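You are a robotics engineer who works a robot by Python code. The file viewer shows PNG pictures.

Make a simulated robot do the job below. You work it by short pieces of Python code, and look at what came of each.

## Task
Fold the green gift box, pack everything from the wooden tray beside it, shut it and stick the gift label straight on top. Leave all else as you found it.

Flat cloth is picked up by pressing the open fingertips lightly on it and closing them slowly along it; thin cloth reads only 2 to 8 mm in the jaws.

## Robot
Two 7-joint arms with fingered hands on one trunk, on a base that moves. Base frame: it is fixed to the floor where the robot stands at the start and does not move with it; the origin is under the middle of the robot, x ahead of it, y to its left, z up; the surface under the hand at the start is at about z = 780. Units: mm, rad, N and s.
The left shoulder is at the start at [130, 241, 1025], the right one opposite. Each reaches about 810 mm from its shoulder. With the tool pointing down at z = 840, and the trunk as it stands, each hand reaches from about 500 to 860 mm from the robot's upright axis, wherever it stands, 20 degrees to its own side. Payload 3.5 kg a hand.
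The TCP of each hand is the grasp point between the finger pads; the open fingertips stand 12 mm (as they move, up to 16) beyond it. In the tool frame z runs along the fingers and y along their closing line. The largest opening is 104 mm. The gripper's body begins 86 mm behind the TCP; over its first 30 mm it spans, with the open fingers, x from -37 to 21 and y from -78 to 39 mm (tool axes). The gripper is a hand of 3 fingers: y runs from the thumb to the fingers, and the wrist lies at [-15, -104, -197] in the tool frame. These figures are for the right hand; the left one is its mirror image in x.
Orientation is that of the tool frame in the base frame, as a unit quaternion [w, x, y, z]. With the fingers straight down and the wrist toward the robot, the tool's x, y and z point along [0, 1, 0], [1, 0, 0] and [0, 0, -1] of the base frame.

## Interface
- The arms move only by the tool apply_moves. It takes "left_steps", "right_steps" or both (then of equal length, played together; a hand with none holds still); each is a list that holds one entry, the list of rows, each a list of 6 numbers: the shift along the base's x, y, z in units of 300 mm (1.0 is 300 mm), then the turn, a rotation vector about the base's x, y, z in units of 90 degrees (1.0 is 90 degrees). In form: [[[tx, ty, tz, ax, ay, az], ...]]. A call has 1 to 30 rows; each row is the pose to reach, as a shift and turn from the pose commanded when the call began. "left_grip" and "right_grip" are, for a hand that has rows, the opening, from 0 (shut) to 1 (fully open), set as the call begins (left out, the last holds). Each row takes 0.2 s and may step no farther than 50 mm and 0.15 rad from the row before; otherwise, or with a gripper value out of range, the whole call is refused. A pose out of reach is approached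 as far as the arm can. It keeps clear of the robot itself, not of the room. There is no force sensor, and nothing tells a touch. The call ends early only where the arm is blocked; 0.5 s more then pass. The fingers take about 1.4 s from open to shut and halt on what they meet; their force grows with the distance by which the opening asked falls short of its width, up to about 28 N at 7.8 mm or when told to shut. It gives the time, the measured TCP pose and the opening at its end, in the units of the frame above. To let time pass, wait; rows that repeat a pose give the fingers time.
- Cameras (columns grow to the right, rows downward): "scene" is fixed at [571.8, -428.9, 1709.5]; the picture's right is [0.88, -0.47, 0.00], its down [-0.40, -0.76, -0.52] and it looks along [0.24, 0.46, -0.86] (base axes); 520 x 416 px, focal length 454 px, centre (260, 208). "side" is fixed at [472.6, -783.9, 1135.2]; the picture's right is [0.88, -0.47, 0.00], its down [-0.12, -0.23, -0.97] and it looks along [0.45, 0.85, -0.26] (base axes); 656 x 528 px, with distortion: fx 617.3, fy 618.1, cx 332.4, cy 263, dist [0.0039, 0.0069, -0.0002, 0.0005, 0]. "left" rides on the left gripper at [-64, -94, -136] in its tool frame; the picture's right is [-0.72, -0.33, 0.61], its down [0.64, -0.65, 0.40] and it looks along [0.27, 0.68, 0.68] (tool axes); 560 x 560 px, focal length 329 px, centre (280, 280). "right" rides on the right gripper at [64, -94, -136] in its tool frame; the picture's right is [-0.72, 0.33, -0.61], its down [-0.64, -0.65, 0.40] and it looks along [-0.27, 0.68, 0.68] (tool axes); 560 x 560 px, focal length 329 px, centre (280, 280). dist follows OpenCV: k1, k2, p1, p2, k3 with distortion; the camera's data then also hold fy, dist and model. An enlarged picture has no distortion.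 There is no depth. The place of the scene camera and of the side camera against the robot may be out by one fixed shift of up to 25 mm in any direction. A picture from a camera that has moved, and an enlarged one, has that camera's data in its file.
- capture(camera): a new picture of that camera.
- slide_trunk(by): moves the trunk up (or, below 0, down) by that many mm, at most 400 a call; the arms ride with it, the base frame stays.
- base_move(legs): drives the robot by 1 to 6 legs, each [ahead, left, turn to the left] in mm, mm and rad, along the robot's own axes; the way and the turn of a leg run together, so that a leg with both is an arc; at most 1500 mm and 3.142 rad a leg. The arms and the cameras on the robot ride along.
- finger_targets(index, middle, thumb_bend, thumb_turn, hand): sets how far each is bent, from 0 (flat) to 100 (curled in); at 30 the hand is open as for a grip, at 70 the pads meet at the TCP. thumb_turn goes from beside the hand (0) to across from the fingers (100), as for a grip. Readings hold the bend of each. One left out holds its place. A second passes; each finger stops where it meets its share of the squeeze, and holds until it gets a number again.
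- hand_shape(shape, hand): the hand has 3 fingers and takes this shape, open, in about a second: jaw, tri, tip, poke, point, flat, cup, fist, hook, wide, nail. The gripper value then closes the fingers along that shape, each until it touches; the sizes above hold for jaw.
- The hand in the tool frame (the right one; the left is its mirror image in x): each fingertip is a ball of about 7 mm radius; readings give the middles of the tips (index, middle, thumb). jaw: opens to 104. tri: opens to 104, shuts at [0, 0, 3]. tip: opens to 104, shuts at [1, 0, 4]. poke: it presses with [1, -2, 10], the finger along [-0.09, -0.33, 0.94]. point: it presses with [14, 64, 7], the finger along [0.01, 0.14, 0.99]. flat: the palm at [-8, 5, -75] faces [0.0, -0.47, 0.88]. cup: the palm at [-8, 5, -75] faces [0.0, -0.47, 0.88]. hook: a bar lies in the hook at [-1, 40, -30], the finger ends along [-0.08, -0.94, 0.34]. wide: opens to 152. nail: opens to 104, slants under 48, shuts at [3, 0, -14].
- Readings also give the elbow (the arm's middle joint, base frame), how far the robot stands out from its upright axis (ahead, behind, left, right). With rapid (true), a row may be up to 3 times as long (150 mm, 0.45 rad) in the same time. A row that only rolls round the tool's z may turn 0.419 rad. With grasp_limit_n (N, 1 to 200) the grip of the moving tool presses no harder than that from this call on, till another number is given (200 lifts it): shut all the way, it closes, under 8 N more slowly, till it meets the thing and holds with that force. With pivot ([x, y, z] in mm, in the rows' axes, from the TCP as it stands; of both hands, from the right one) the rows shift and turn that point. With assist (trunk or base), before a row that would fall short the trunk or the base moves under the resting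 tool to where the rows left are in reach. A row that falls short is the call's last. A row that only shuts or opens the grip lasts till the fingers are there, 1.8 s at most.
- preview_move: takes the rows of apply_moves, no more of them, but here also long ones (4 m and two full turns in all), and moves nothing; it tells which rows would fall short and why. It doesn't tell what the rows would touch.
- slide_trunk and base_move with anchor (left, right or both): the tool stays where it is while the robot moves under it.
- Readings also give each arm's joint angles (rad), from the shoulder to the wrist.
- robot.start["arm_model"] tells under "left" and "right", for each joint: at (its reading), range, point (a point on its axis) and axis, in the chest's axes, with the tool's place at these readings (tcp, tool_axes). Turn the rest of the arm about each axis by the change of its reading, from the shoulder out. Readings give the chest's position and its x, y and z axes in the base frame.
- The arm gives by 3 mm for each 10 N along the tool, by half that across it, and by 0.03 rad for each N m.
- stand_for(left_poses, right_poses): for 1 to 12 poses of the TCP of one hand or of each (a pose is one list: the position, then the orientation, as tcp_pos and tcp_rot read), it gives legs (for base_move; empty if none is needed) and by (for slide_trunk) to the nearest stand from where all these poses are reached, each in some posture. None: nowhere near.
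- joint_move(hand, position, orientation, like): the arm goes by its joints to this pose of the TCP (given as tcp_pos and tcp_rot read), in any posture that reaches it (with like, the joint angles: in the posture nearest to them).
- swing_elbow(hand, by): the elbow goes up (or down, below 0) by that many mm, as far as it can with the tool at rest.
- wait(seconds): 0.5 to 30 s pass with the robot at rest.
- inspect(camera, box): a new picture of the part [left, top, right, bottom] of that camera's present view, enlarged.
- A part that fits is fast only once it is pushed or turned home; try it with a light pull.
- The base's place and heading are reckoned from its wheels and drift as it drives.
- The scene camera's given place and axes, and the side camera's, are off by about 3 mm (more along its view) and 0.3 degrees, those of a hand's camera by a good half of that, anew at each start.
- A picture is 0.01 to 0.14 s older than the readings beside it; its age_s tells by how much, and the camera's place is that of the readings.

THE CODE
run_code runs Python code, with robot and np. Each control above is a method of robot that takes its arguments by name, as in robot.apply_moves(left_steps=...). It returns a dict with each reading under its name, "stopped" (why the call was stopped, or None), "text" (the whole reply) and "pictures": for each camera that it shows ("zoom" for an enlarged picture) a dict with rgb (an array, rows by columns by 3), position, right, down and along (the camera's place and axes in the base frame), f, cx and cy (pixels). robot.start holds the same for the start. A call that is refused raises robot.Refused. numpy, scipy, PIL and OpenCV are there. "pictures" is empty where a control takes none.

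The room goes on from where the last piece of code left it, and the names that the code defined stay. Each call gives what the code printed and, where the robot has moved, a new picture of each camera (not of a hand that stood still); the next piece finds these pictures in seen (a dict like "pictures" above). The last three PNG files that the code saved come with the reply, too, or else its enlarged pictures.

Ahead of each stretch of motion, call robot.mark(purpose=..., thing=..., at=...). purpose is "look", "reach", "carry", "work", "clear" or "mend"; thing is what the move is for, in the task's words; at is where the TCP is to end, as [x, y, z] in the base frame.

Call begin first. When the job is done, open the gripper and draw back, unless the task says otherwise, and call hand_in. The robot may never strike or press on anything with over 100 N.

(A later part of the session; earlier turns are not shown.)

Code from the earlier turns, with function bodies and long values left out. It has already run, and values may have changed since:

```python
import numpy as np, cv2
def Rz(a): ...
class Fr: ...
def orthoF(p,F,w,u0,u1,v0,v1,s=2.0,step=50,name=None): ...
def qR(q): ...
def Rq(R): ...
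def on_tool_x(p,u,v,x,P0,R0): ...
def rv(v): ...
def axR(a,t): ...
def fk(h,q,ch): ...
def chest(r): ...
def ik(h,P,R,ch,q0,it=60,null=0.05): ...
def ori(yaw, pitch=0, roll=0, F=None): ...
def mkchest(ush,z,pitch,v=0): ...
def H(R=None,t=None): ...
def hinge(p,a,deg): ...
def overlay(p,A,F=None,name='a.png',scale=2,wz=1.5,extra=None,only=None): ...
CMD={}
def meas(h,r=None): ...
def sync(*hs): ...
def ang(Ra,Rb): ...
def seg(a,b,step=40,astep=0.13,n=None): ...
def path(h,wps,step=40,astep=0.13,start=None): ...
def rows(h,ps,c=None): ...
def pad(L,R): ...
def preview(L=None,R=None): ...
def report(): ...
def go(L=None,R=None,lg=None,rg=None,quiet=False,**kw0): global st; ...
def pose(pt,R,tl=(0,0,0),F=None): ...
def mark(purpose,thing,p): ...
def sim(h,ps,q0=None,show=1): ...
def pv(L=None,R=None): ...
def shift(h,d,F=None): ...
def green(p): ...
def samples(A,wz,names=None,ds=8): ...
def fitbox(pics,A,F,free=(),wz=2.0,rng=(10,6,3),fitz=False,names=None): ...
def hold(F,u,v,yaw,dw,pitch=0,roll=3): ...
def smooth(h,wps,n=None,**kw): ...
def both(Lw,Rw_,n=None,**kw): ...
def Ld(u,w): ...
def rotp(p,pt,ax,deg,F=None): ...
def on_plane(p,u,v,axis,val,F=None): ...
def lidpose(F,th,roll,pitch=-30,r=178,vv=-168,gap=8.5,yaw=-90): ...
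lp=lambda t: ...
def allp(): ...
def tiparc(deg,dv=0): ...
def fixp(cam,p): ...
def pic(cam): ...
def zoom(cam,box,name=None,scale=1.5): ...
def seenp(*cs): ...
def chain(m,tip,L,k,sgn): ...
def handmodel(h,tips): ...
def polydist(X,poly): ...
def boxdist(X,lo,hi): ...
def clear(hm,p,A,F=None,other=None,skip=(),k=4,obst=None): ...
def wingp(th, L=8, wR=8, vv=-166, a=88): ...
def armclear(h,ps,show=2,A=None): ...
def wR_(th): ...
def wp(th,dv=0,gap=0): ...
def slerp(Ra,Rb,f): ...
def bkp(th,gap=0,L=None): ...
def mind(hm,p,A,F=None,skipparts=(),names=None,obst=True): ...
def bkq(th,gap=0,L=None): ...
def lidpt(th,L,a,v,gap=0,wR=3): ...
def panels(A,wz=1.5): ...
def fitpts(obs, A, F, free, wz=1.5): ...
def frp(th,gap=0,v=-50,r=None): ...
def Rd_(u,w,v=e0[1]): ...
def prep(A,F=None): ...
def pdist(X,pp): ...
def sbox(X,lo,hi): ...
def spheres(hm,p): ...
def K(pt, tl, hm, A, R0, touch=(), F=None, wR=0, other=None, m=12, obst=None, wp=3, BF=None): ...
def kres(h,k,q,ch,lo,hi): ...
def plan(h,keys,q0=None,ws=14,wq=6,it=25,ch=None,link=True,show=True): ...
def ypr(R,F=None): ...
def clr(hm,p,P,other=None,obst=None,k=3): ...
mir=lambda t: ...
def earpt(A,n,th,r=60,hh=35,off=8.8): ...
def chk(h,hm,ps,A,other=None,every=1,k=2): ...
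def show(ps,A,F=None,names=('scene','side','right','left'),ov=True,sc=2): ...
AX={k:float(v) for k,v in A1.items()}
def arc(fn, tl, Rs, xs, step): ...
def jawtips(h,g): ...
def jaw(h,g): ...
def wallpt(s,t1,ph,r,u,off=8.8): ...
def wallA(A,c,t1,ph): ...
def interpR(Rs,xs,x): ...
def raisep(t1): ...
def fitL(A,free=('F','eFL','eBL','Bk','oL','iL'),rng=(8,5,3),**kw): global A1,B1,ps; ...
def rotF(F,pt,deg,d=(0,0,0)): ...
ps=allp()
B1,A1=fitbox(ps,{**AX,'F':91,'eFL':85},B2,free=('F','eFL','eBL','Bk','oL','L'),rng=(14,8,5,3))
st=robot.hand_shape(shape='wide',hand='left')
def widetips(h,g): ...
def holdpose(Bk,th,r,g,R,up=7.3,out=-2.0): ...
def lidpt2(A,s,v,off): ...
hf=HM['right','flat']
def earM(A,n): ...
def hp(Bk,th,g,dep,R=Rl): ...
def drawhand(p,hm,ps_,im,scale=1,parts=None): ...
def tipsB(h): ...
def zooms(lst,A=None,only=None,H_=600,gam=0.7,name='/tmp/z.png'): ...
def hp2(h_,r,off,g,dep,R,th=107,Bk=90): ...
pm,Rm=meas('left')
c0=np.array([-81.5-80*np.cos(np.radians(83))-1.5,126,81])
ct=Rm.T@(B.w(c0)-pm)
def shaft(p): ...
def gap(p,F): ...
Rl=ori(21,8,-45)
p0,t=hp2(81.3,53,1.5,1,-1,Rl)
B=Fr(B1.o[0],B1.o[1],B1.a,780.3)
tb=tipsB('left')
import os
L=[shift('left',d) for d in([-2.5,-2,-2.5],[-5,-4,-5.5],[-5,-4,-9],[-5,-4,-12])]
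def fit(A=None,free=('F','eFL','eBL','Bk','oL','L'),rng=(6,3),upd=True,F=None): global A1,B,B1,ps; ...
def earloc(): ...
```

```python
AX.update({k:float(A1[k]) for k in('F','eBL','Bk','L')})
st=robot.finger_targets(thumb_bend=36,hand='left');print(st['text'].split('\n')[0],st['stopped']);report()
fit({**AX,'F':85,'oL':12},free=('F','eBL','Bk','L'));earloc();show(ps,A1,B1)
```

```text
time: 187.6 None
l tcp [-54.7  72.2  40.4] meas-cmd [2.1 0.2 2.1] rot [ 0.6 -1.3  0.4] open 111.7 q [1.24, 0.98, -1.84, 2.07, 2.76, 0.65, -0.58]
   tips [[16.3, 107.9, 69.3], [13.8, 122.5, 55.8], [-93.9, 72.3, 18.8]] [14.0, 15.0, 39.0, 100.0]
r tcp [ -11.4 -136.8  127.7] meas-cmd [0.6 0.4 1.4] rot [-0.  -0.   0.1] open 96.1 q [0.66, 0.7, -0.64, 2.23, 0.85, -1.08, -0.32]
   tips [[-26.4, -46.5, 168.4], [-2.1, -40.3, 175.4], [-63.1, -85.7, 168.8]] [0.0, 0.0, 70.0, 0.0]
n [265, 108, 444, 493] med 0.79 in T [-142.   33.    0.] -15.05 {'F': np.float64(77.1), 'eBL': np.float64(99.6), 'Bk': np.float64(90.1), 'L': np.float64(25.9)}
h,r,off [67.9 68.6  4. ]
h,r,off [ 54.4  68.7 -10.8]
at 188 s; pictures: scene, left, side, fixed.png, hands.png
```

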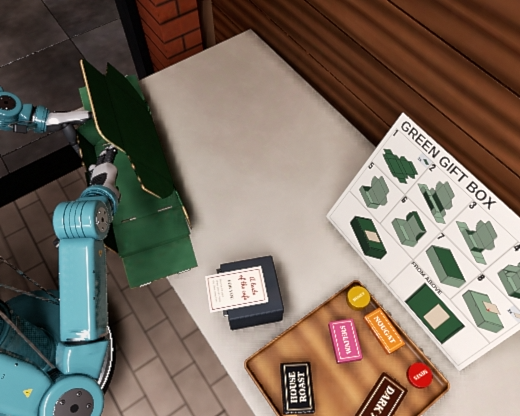

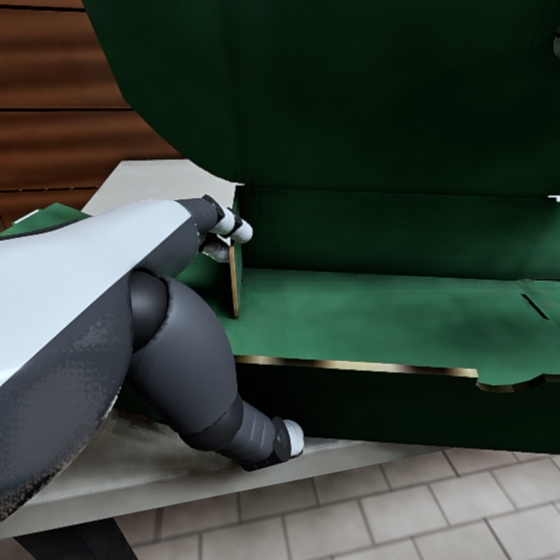

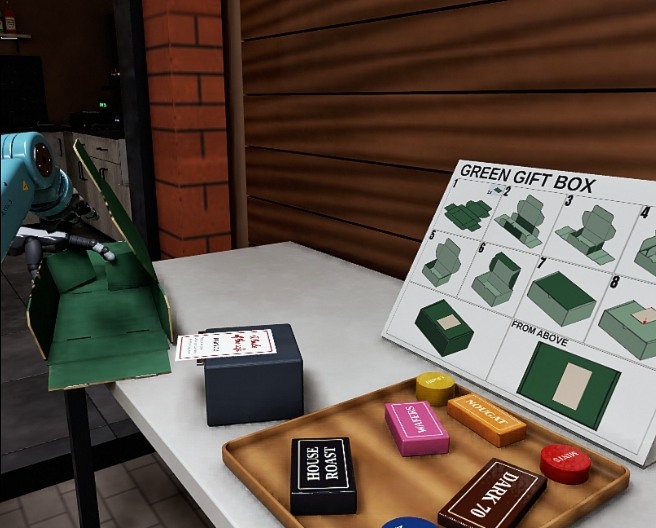

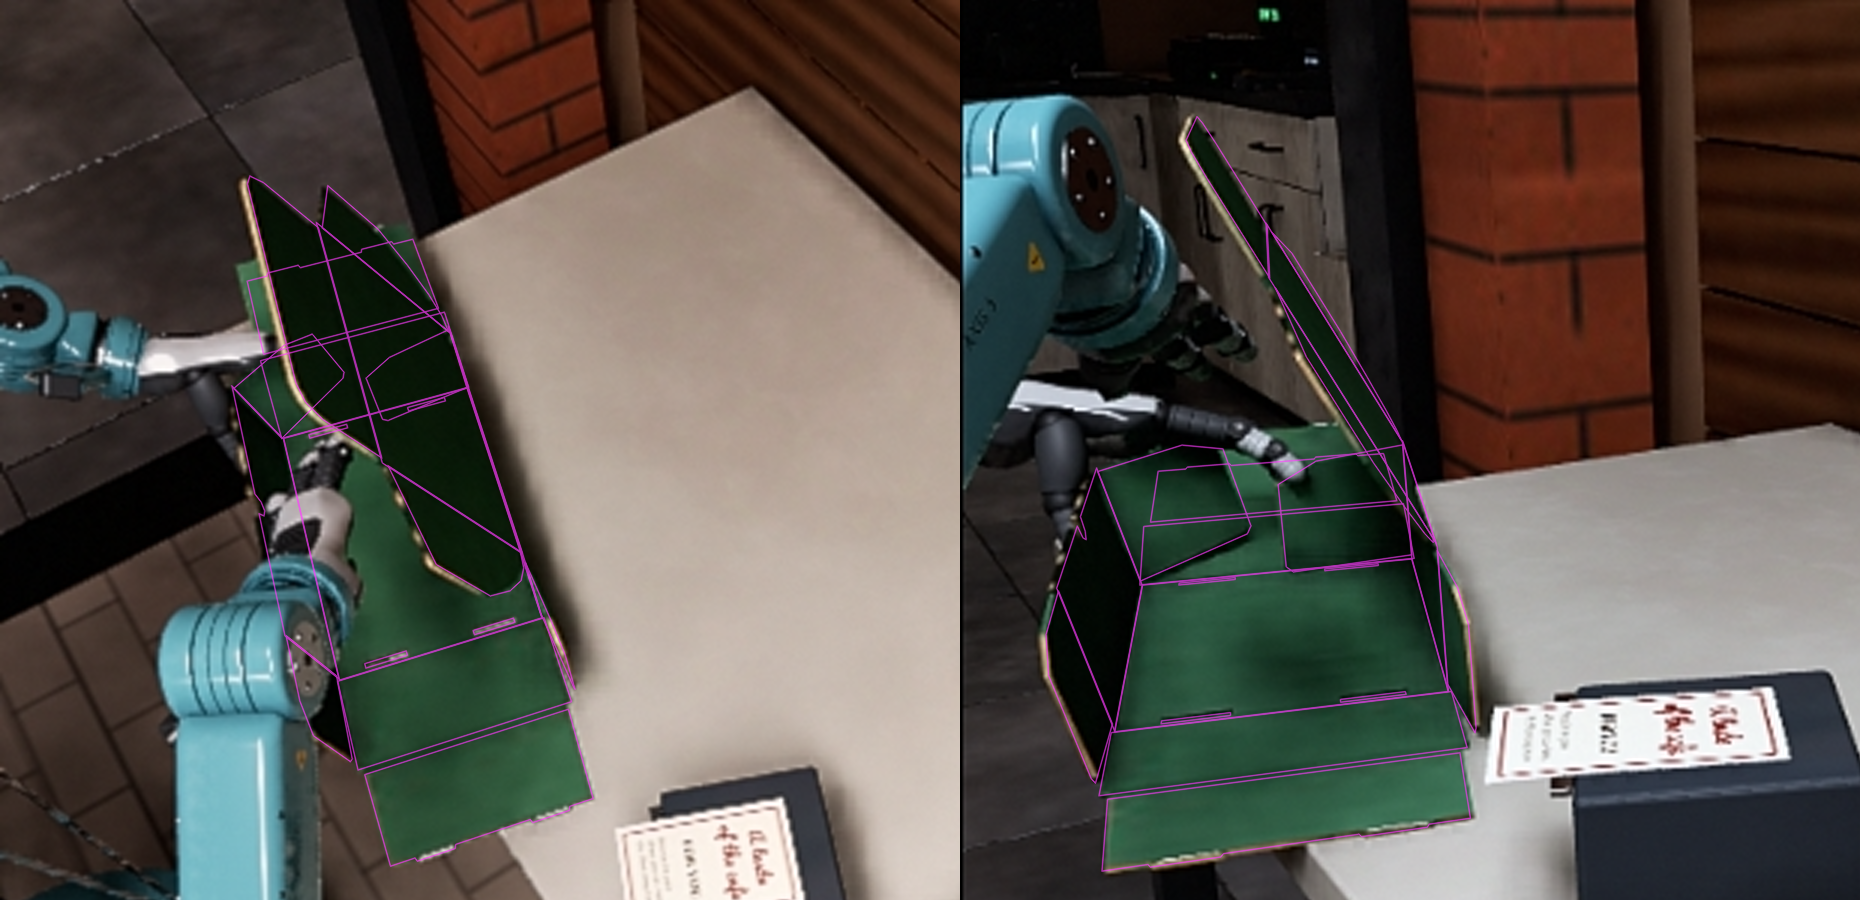

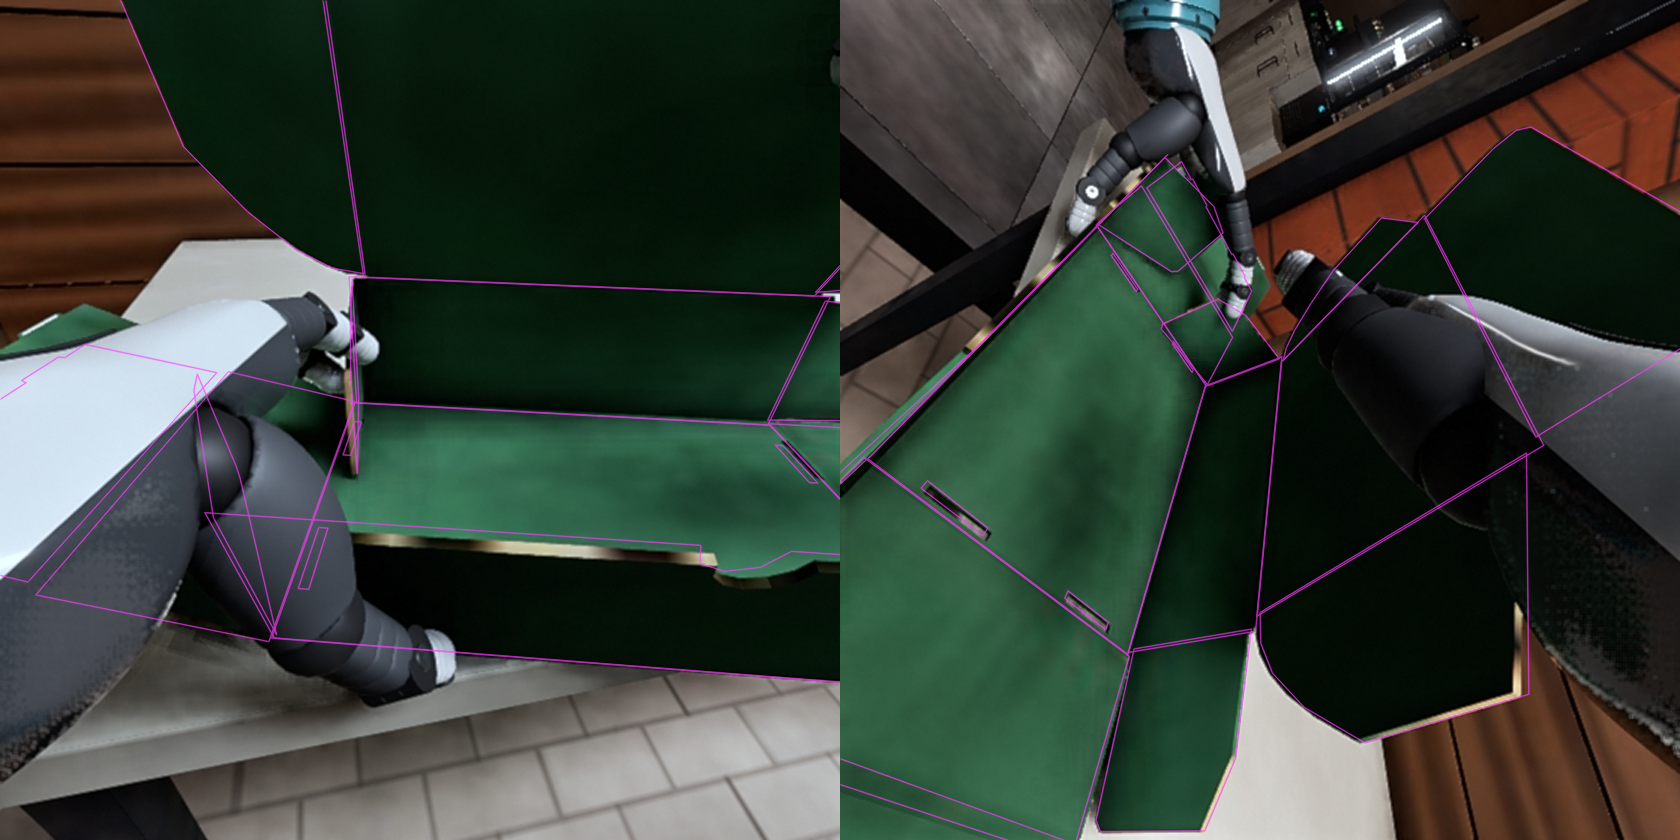

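```python
AX.update({k:float(A1[k]) for k in('F','eBL','Bk','L')});AX['oL']=22
tb=tipsB('left');a=tb[2]-tb[0];D=np.linalg.norm(a);print(np.round(tb,1),D)
b=np.array([-91.0-tb[0][0],0,60-tb[0][2]]);b[1]=-np.sqrt(D*D-b@b)
ax=np.cross(a,b);an=np.degrees(np.arccos(a@b/D/D));ax/=np.linalg.norm(ax);print(b+tb[0],ax,an)
pv_=tb[0]+np.array([2,2,-6.])
L=[rotp(CMD['left'],pv_,ax,an*f) for f in(.15,.35,.57,.8,1)]
hl=handmodel('left',st['left_fingertips']);print(ypr(L[-1][1]),clr(hl,L[-1],prep({**AX,'F':89}),spheres(hf,CMD['right']),k=6));print(pv(L))
```

```text
[[ 14.4 109.1  69.3]
 [ 11.8 123.6  55.8]
 [-95.7  73.2  18.8]] 126.34270853515848
[-91.          40.05915174  60.        ] [-0.48069975  0.65566347  0.58226555] 24.267413564053236
[38, -12, -47] eBL/idx3:-4 F/th3:-1 eFL/mid1:7 oL/mid3:41 base/mid3:42 table/mid3:45
left hand would fall short: row 4, 5 (row 4: joint 3, 5 at its end (1 is at the shoulder); short by 9.0 mm and 0.087 rad; another posture of the arm reaches the last pose; with assist the robot looks for a place from which the rows are in reach)
at 188 s; pictures: scene, side
```

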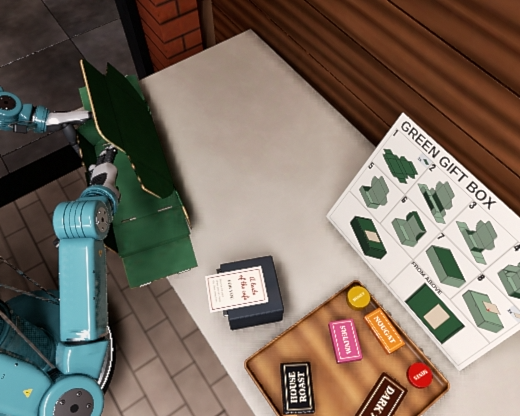

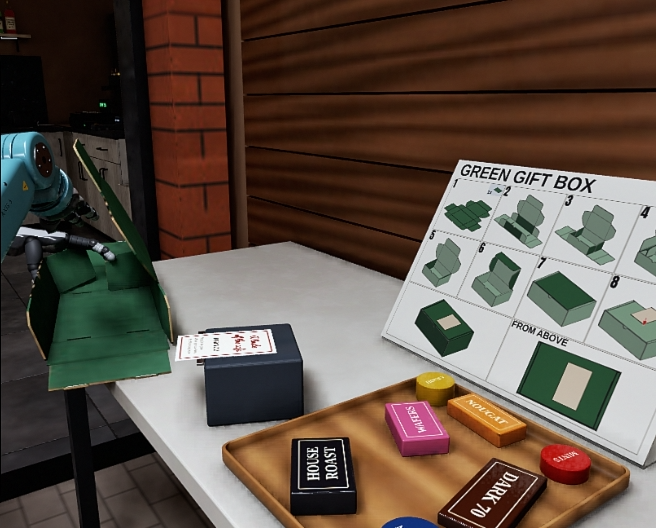

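```python
tt=np.array(st['left_fingertips'])
for rvv in([0,15,0],[0,18,0],[6,17,0],[-6,17,0],[0,16,6],[8,18,8],[10,20,4],[0,18,-6]):
    rvv=np.array(rvv,float);an=np.linalg.norm(rvv);L=[rotp(CMD['left'],pv_,rvv/an,an*f) for f in(.25,.5,.75,1)]
    q=np.array(st['left_joint angles'])
    print(rvv,ypr(L[-1][1]),np.round(B.l(L[-1][0]+tt@L[-1][1].T))[1:].tolist(),clr(hl,L[-1],prep({**AX,'F':85}),k=4),'|',pv(L)[:90])
```

```text
[ 0. 15.  0.] [23, -6, -39] [[8.0, 123.0, 53.0], [-106.0, 73.0, 49.0]] eBL/idx3:-4 F/th3:11 eFL/mid1:13 oL/mid3:41 | left hand would fall short: row 4 (row 4: joint 3, 5 at its end (1 is at the shoulder); sh
[ 0. 18.  0.] [23, -9, -38] [[7.0, 123.0, 54.0], [-107.0, 73.0, 55.0]] eBL/idx3:-4 F/th3:11 eFL/mid1:16 oL/mid3:41 | left hand would fall short: row 3, 4 (row 3: joint 3, 5 at its end (1 is at the shoulder);
[ 6. 17.  0.] [23, -5, -33] [[7.0, 124.0, 55.0], [-107.0, 76.0, 49.0]] eBL/idx3:-4 F/th3:12 eFL/mid1:19 oL/mid3:42 | left hand would fall short: row 3, 4 (row 3: joint 3, 5 at its end (1 is at the shoulder);
[-6. 17.  0.] [23, -10, -44] [[7.0, 122.0, 53.0], [-106.0, 70.0, 57.0]] eBL/idx3:-5 F/th3:10 eFL/mid1:11 oL/mid3:41 | left hand would fall short: row 4 (row 4: joint 3, 5 at its end (1 is at the shoulder); sh
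[ 0. 16.  6.] [29, -6, -38] [[6.0, 122.0, 54.0], [-102.0, 61.0, 50.0]] eBL/idx3:-4 F/th3:6 eFL/mid1:14 oL/mid3:42 | left hand would fall short: row 3, 4 (row 3: joint 3, 5 at its end (1 is at the shoulder);
[ 8. 18.  8.] [31, -4, -30] [[6.0, 123.0, 56.0], [-102.0, 61.0, 48.0]] eBL/idx3:-4 F/th3:6 eFL/mid1:22 base/th3:41 | left hand would fall short: row 2, 3, 4 (row 2: joint 3, 5 at its end (1 is at the shoulde
[10. 20.  4.] [27, -6, -27] [[6.0, 124.0, 57.0], [-105.0, 70.0, 52.0]] eBL/idx3:-4 F/th3:10 eFL/mid2:24 oL/mid3:44 | left hand would fall short: row 2, 3, 4 (row 2: joint 3, 5 at its end (1 is at the shoulde
[ 0. 18. -6.] [17, -9, -39] [[8.0, 124.0, 54.0], [-110.0, 86.0, 56.0]] eBL/idx3:-5 F/th3:14 eFL/mid1:17 oL/mid3:41 | left hand would fall short: row 4 (row 4: joint 3, 5 at its end (1 is at the shoulder); sh
at 188 s; pictures: scene, side
```

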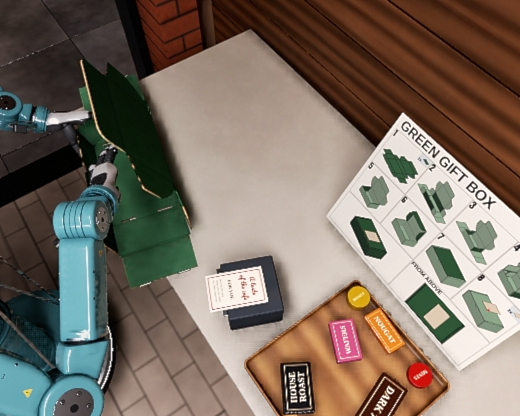

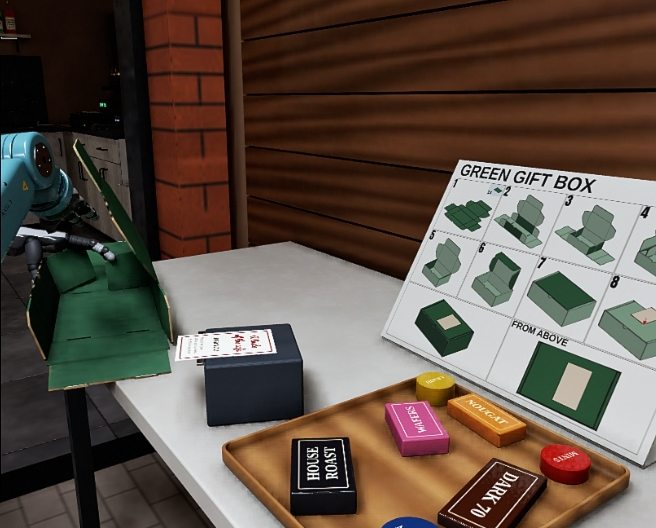

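```python
for rvv in([-10,12,0],[-12,14,0],[-14,15,0],[-10,12,5],[-16,13,3],[-8,14,-5]):
    rvv=np.array(rvv,float);an=np.linalg.norm(rvv);L=[rotp(CMD['left'],pv_,rvv/an,an*f) for f in(.25,.5,.75,1)]
    print(rvv,ypr(L[-1][1]),np.round(B.l(L[-1][0]+tt@L[-1][1].T)).tolist(),clr(hl,L[-1],prep({**AX,'F':85}),k=4),'|',pv(L)[:70])
print(tt,clr(hl,meas('left'),prep(AX),k=4))
```

```text
[-10.  12.   0.] [23, -7, -49] [[14.0, 109.0, 66.0], [8.0, 121.0, 51.0], [-105.0, 68.0, 50.0]] eBL/idx3:-5 eFL/mid1:4 F/th3:9 oL/mid3:40 | ok
[-12.  14.   0.] [23, -10, -50] [[14.0, 109.0, 66.0], [7.0, 121.0, 51.0], [-105.0, 67.0, 55.0]] eBL/idx3:-5 eFL/mid1:4 F/th3:9 oL/mid3:40 | ok
[-14.  15.   0.] [23, -11, -52] [[14.0, 109.0, 66.0], [7.0, 120.0, 51.0], [-105.0, 67.0, 59.0]] eBL/idx3:-5 eFL/mid1:4 F/th3:9 oL/mid3:40 | ok
[-10.  12.   5.] [28, -7, -49] [[14.0, 109.0, 66.0], [7.0, 120.0, 51.0], [-100.0, 58.0, 50.0]] eBL/idx3:-5 eFL/mid1:4 F/th3:5 oL/mid3:40 | ok
[-16.  13.   3.] [26, -11, -54] [[14.0, 109.0, 66.0], [7.0, 119.0, 50.0], [-102.0, 59.0, 57.0]] eBL/idx3:-5 eFL/mid1:1 F/th3:6 oL/mid3:40 | ok
[-8. 14. -5.] [18, -8, -47] [[14.0, 109.0, 66.0], [9.0, 122.0, 52.0], [-108.0, 79.0, 52.0]] eBL/idx3:-5 eFL/mid1:8 F/th3:13 oL/mid3:40 | ok
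[[ -7.8  83.  -14. ]
 [ 12.2  84.2 -14.3]
 [ 22.  -39.   -0.2]] eBL/idx3:-5 eFL/mid1:-0 F/th3:0 table/th3:11
at 188 s; pictures: scene, side
```

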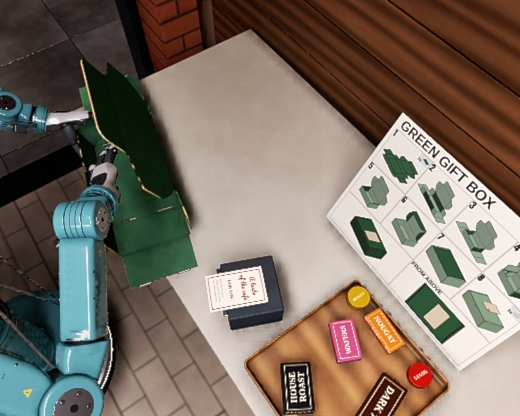

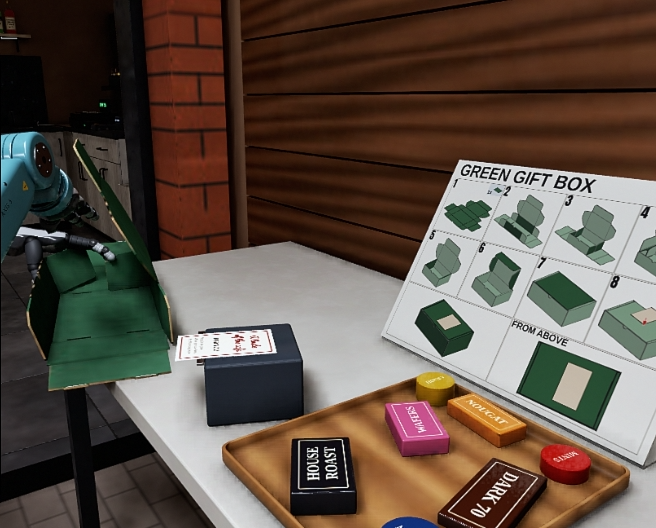

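```python
for rvv in([-13,13,12],[-15,12,12],[-15,11,11],[-14,12,8]):
    rvv=np.array(rvv,float);an=np.linalg.norm(rvv);L=[rotp(CMD['left'],pv_,rvv/an,an*f) for f in(.2,.42,.65,.85,1)]
    t_=pv(L);print(rvv,ypr(L[-1][1]),np.round(B.l(L[-1][0]+tt@L[-1][1].T)).tolist(),clr(hl,L[-1],prep({**AX,'F':87}),k=4),'|',t_[:70])
    if t_=='ok':break
if t_=='ok':
    go(L);fit({**AX,'F':86,'oL':12},free=('F','eBL','Bk','L'));earloc()
    zs=zooms([('left',[180,190,290,300]),('right',[150,60,310,260]),('side',[5,200,135,330])])
```

```text
[-13.  13.  12.] [35, -10, -50] [[14.0, 109.0, 66.0], [6.0, 119.0, 51.0], [-93.0, 43.0, 56.0]] eBL/idx3:-4 F/th3:-1 eFL/mid1:4 oL/mid3:41 | left hand would fall short: row 5 (row 5: joint 3, 5 at its end (1 is 
[-15.  12.  12.] [35, -10, -52] [[14.0, 109.0, 66.0], [6.0, 118.0, 51.0], [-93.0, 42.0, 56.0]] eBL/idx3:-5 F/th3:-1 eFL/mid1:2 oL/mid3:40 | ok
["left joints allow a turn about the tool's z of: [5.061, 0.0]"]
l tcp [-49.   55.5  67.9] meas-cmd [2.  0.6 2. ] rot [ 0.6 -2.  -0.3] open 116.4 q [1.92, 0.65, -2.56, 2.14, 2.84, 0.82, 0.28]
   tips [[16.2, 104.2, 72.0], [9.4, 119.0, 55.9], [-100.7, 44.8, 52.0]] [16.0, 15.0, 35.0, 100.0]
r tcp [ -12.7 -135.8  127.9] meas-cmd [0.7 0.4 1.6] rot [-0.  -0.   0.1] open 96.1 q [0.66, 0.7, -0.64, 2.24, 0.85, -1.08, -0.32]
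   tips [[-27.9, -45.5, 168.6], [-3.6, -39.3, 175.6], [-64.4, -84.8, 169.0]] [0.0, 0.0, 70.0, 0.0]
n [171, 85, 287, 304] med 1.55 in T [-136.3   29.5   -0. ] -12.69 {'F': np.float64(79.2), 'eBL': np.float64(101.5), 'Bk': np.float64(93.7), 'L': np.float64(21.9)}
h,r,off [74.7 65.2  6. ]
h,r,off [ 59.   69.3 -10.3]
at 189 s; pictures: scene, left, side, z.png
```

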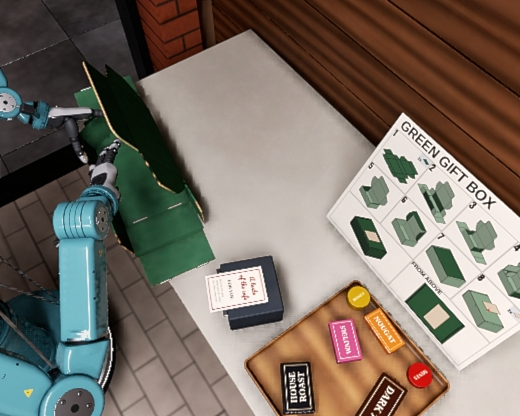

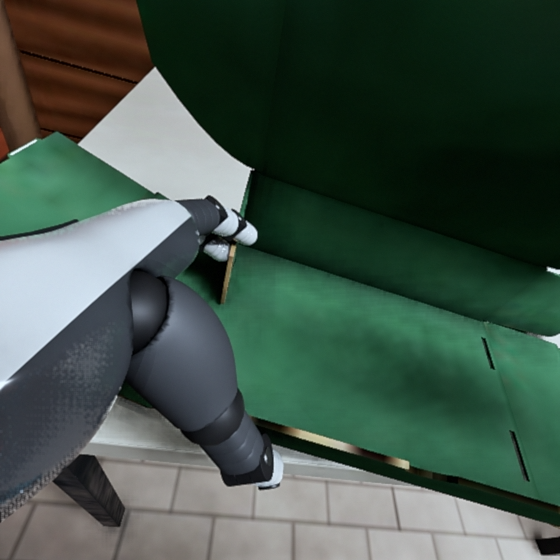

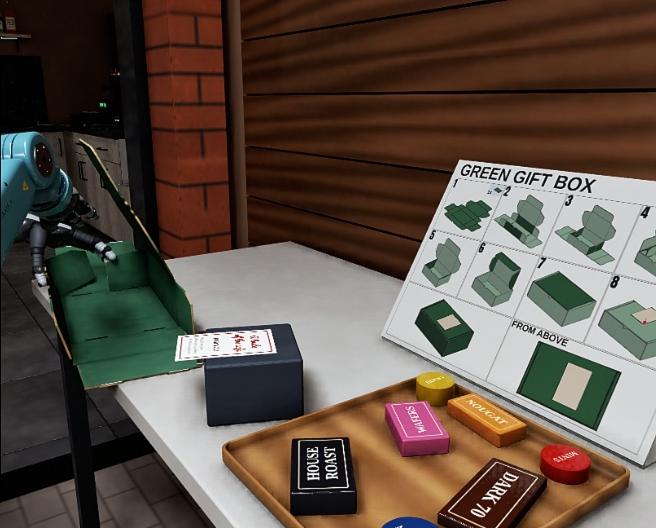

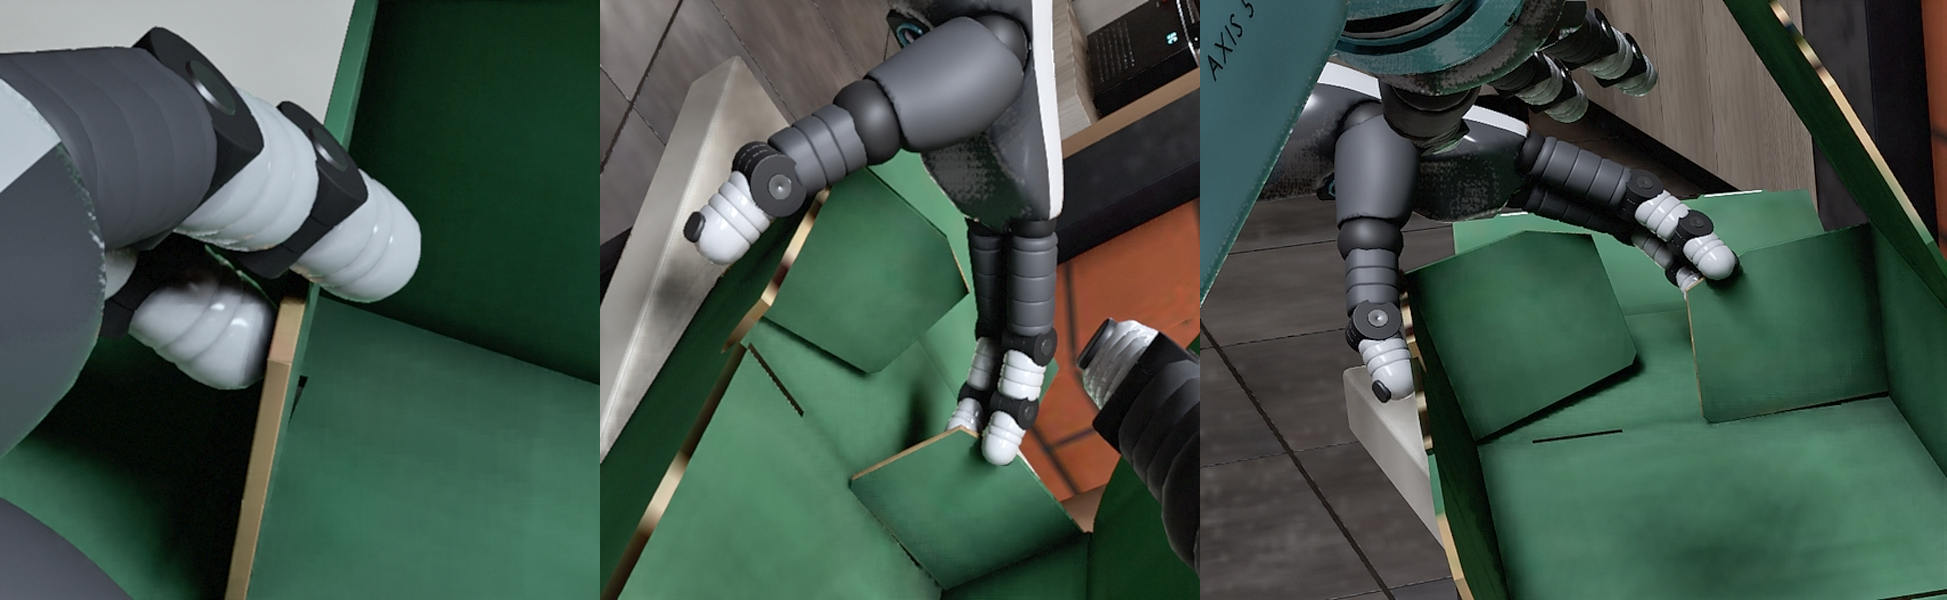

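```python
B=rotF(B,[15,105,0],6)
fit({**AX,'F':80,'oL':20,'Bk':90,'L':26},free=('F','eBL','Bk','L'),rng=(16,10,6,3));earloc();show(ps,A1,B1);print(np.round(tipsB('left'),1),st['left_fingertips'])
```

```text
n [248, 159, 470, 454] med 1.05 in T [-130.3   25.    -0. ] -9.36 {'F': np.float64(75.4), 'eBL': np.float64(99.4), 'Bk': np.float64(90.8), 'L': np.float64(26.9)}
h,r,off [71.4 68.8  5.3]
h,r,off [ 55.4  71.7 -10.8]
[[  13.6  108.1   72. ]
 [   8.3  123.5   55.9]
 [-108.6   60.6   52. ]] [[-10.5, 80.0, -11.2], [11.6, 85.1, -14.6], [30.4, -45.9, -3.1]]
at 189 s; pictures: fixed.png, hands.png
```

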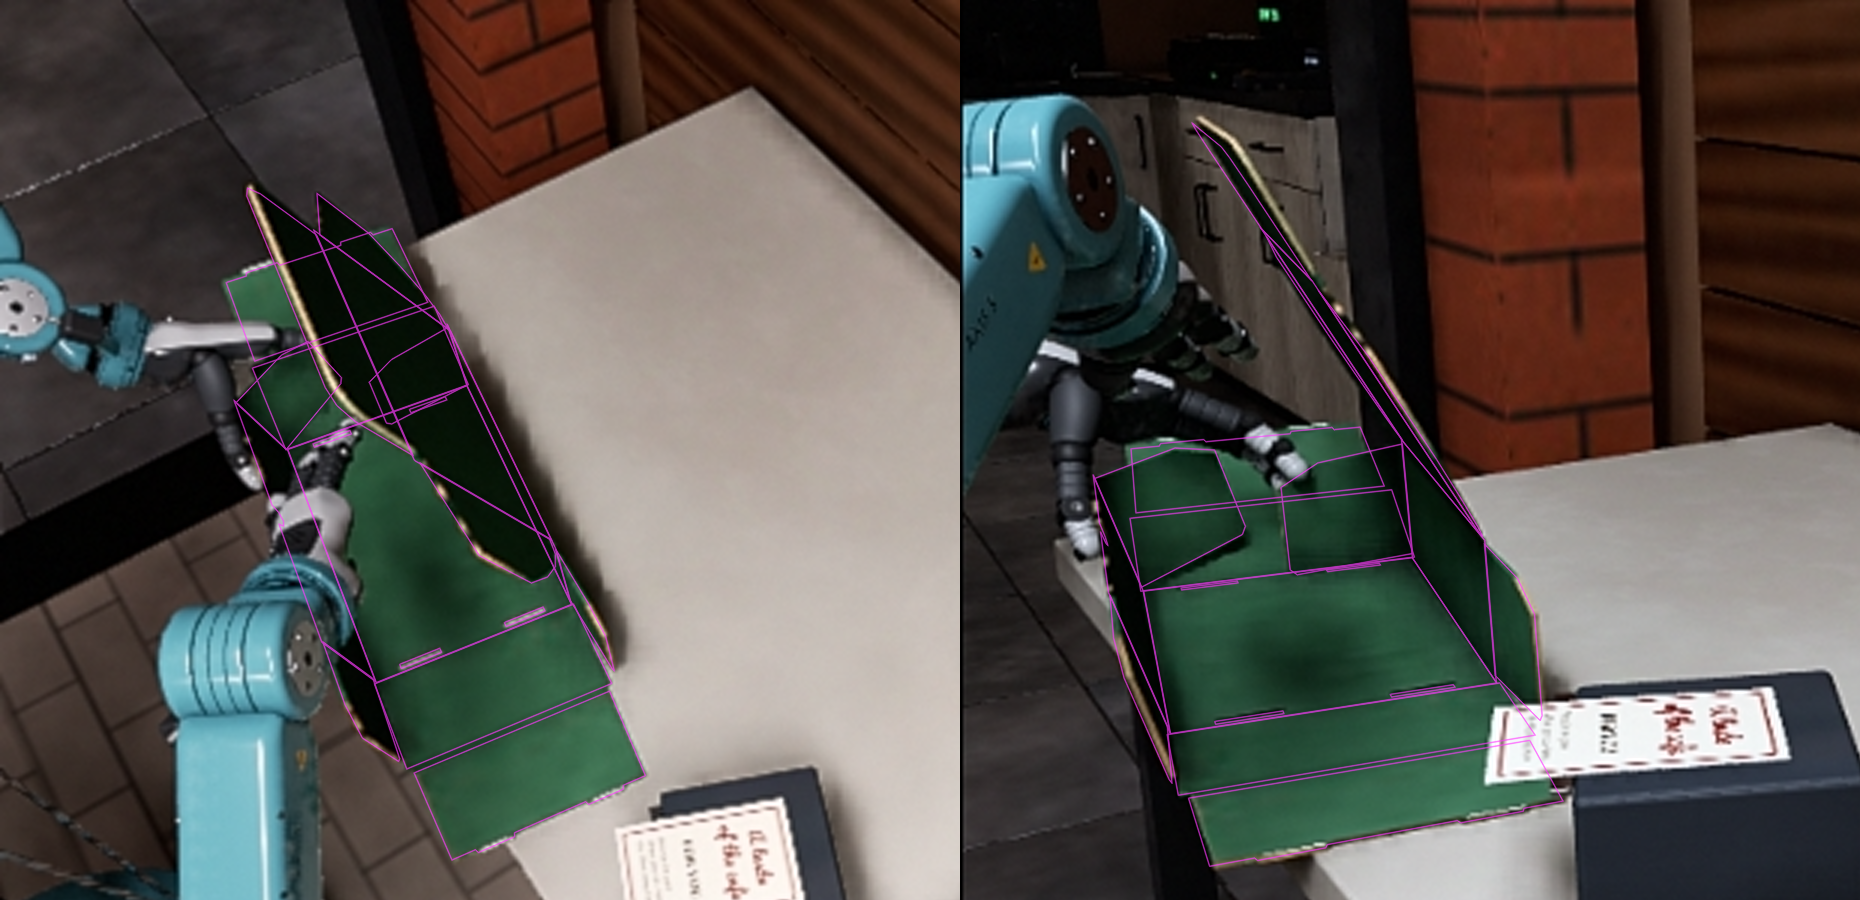

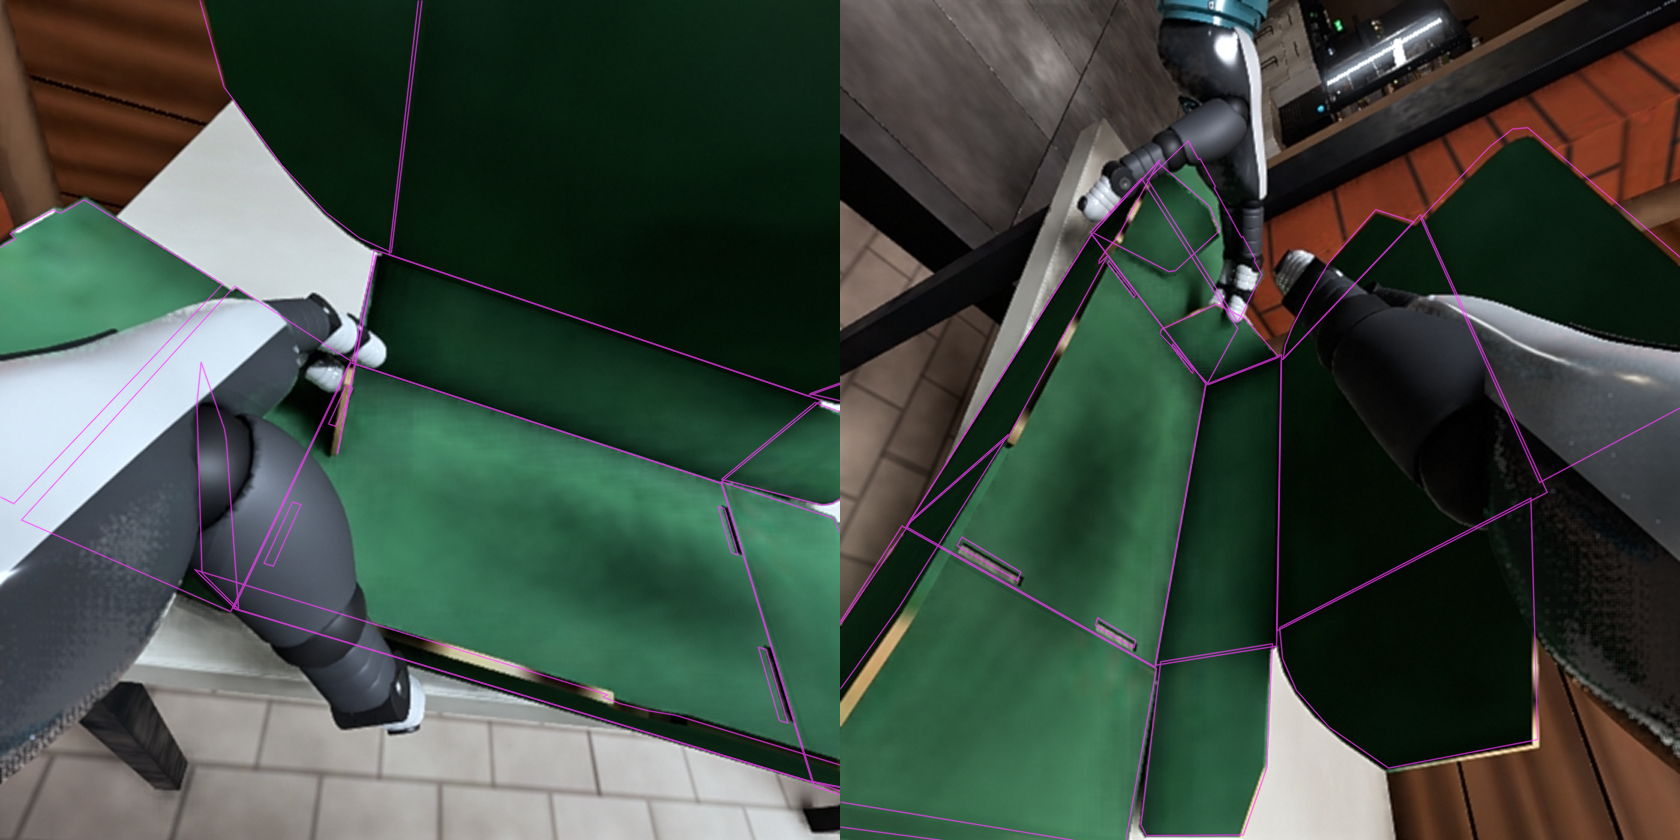

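```python
AX.update({k:float(A1[k]) for k in('F','eBL','Bk','L')})
st=robot.finger_targets(thumb_bend=50,hand='left');report();print(st['left_fingertips'])
fit({**AX,'F':82,'oL':15},free=('F','eBL','Bk','L'),rng=(10,6,3));earloc();show(ps,A1,B1)
```

```text
l tcp [-56.4  65.9  68.1] meas-cmd [1.7 0.2 2.2] rot [ 0.4 -1.8 -0.4] open 119.0 q [1.92, 0.65, -2.56, 2.14, 2.85, 0.82, 0.28]
   tips [[13.9, 109.6, 71.0], [8.0, 123.2, 55.8], [-110.4, 62.2, 51.2]] [16.0, 15.0, 0.0, 100.0]
r tcp [ -39.  -128.   127.7] meas-cmd [0.8 0.1 1.4] rot [-0.  -0.   0.1] open 96.1 q [0.66, 0.7, -0.64, 2.24, 0.85, -1.08, -0.32]
   tips [[-45.2, -36.7, 168.4], [-20.4, -32.9, 175.4], [-85.4, -72.2, 168.8]] [0.0, 0.0, 70.0, 0.0]
[[-9.1, 81.5, -11.9], [11.6, 85.1, -14.6], [32.8, -46.1, -4.1]]
n [221, 133, 487, 415] med 1.24 in T [-129.8   25.5   -0. ] -9.35 {'F': np.float64(81.2), 'eBL': np.float64(99.6), 'Bk': np.float64(91.6), 'L': np.float64(25.8)}
h,r,off [71.4 67.7  4.2]
h,r,off [ 56.3  71.6 -10.2]
at 190 s; pictures: scene, side, fixed.png, hands.png
```

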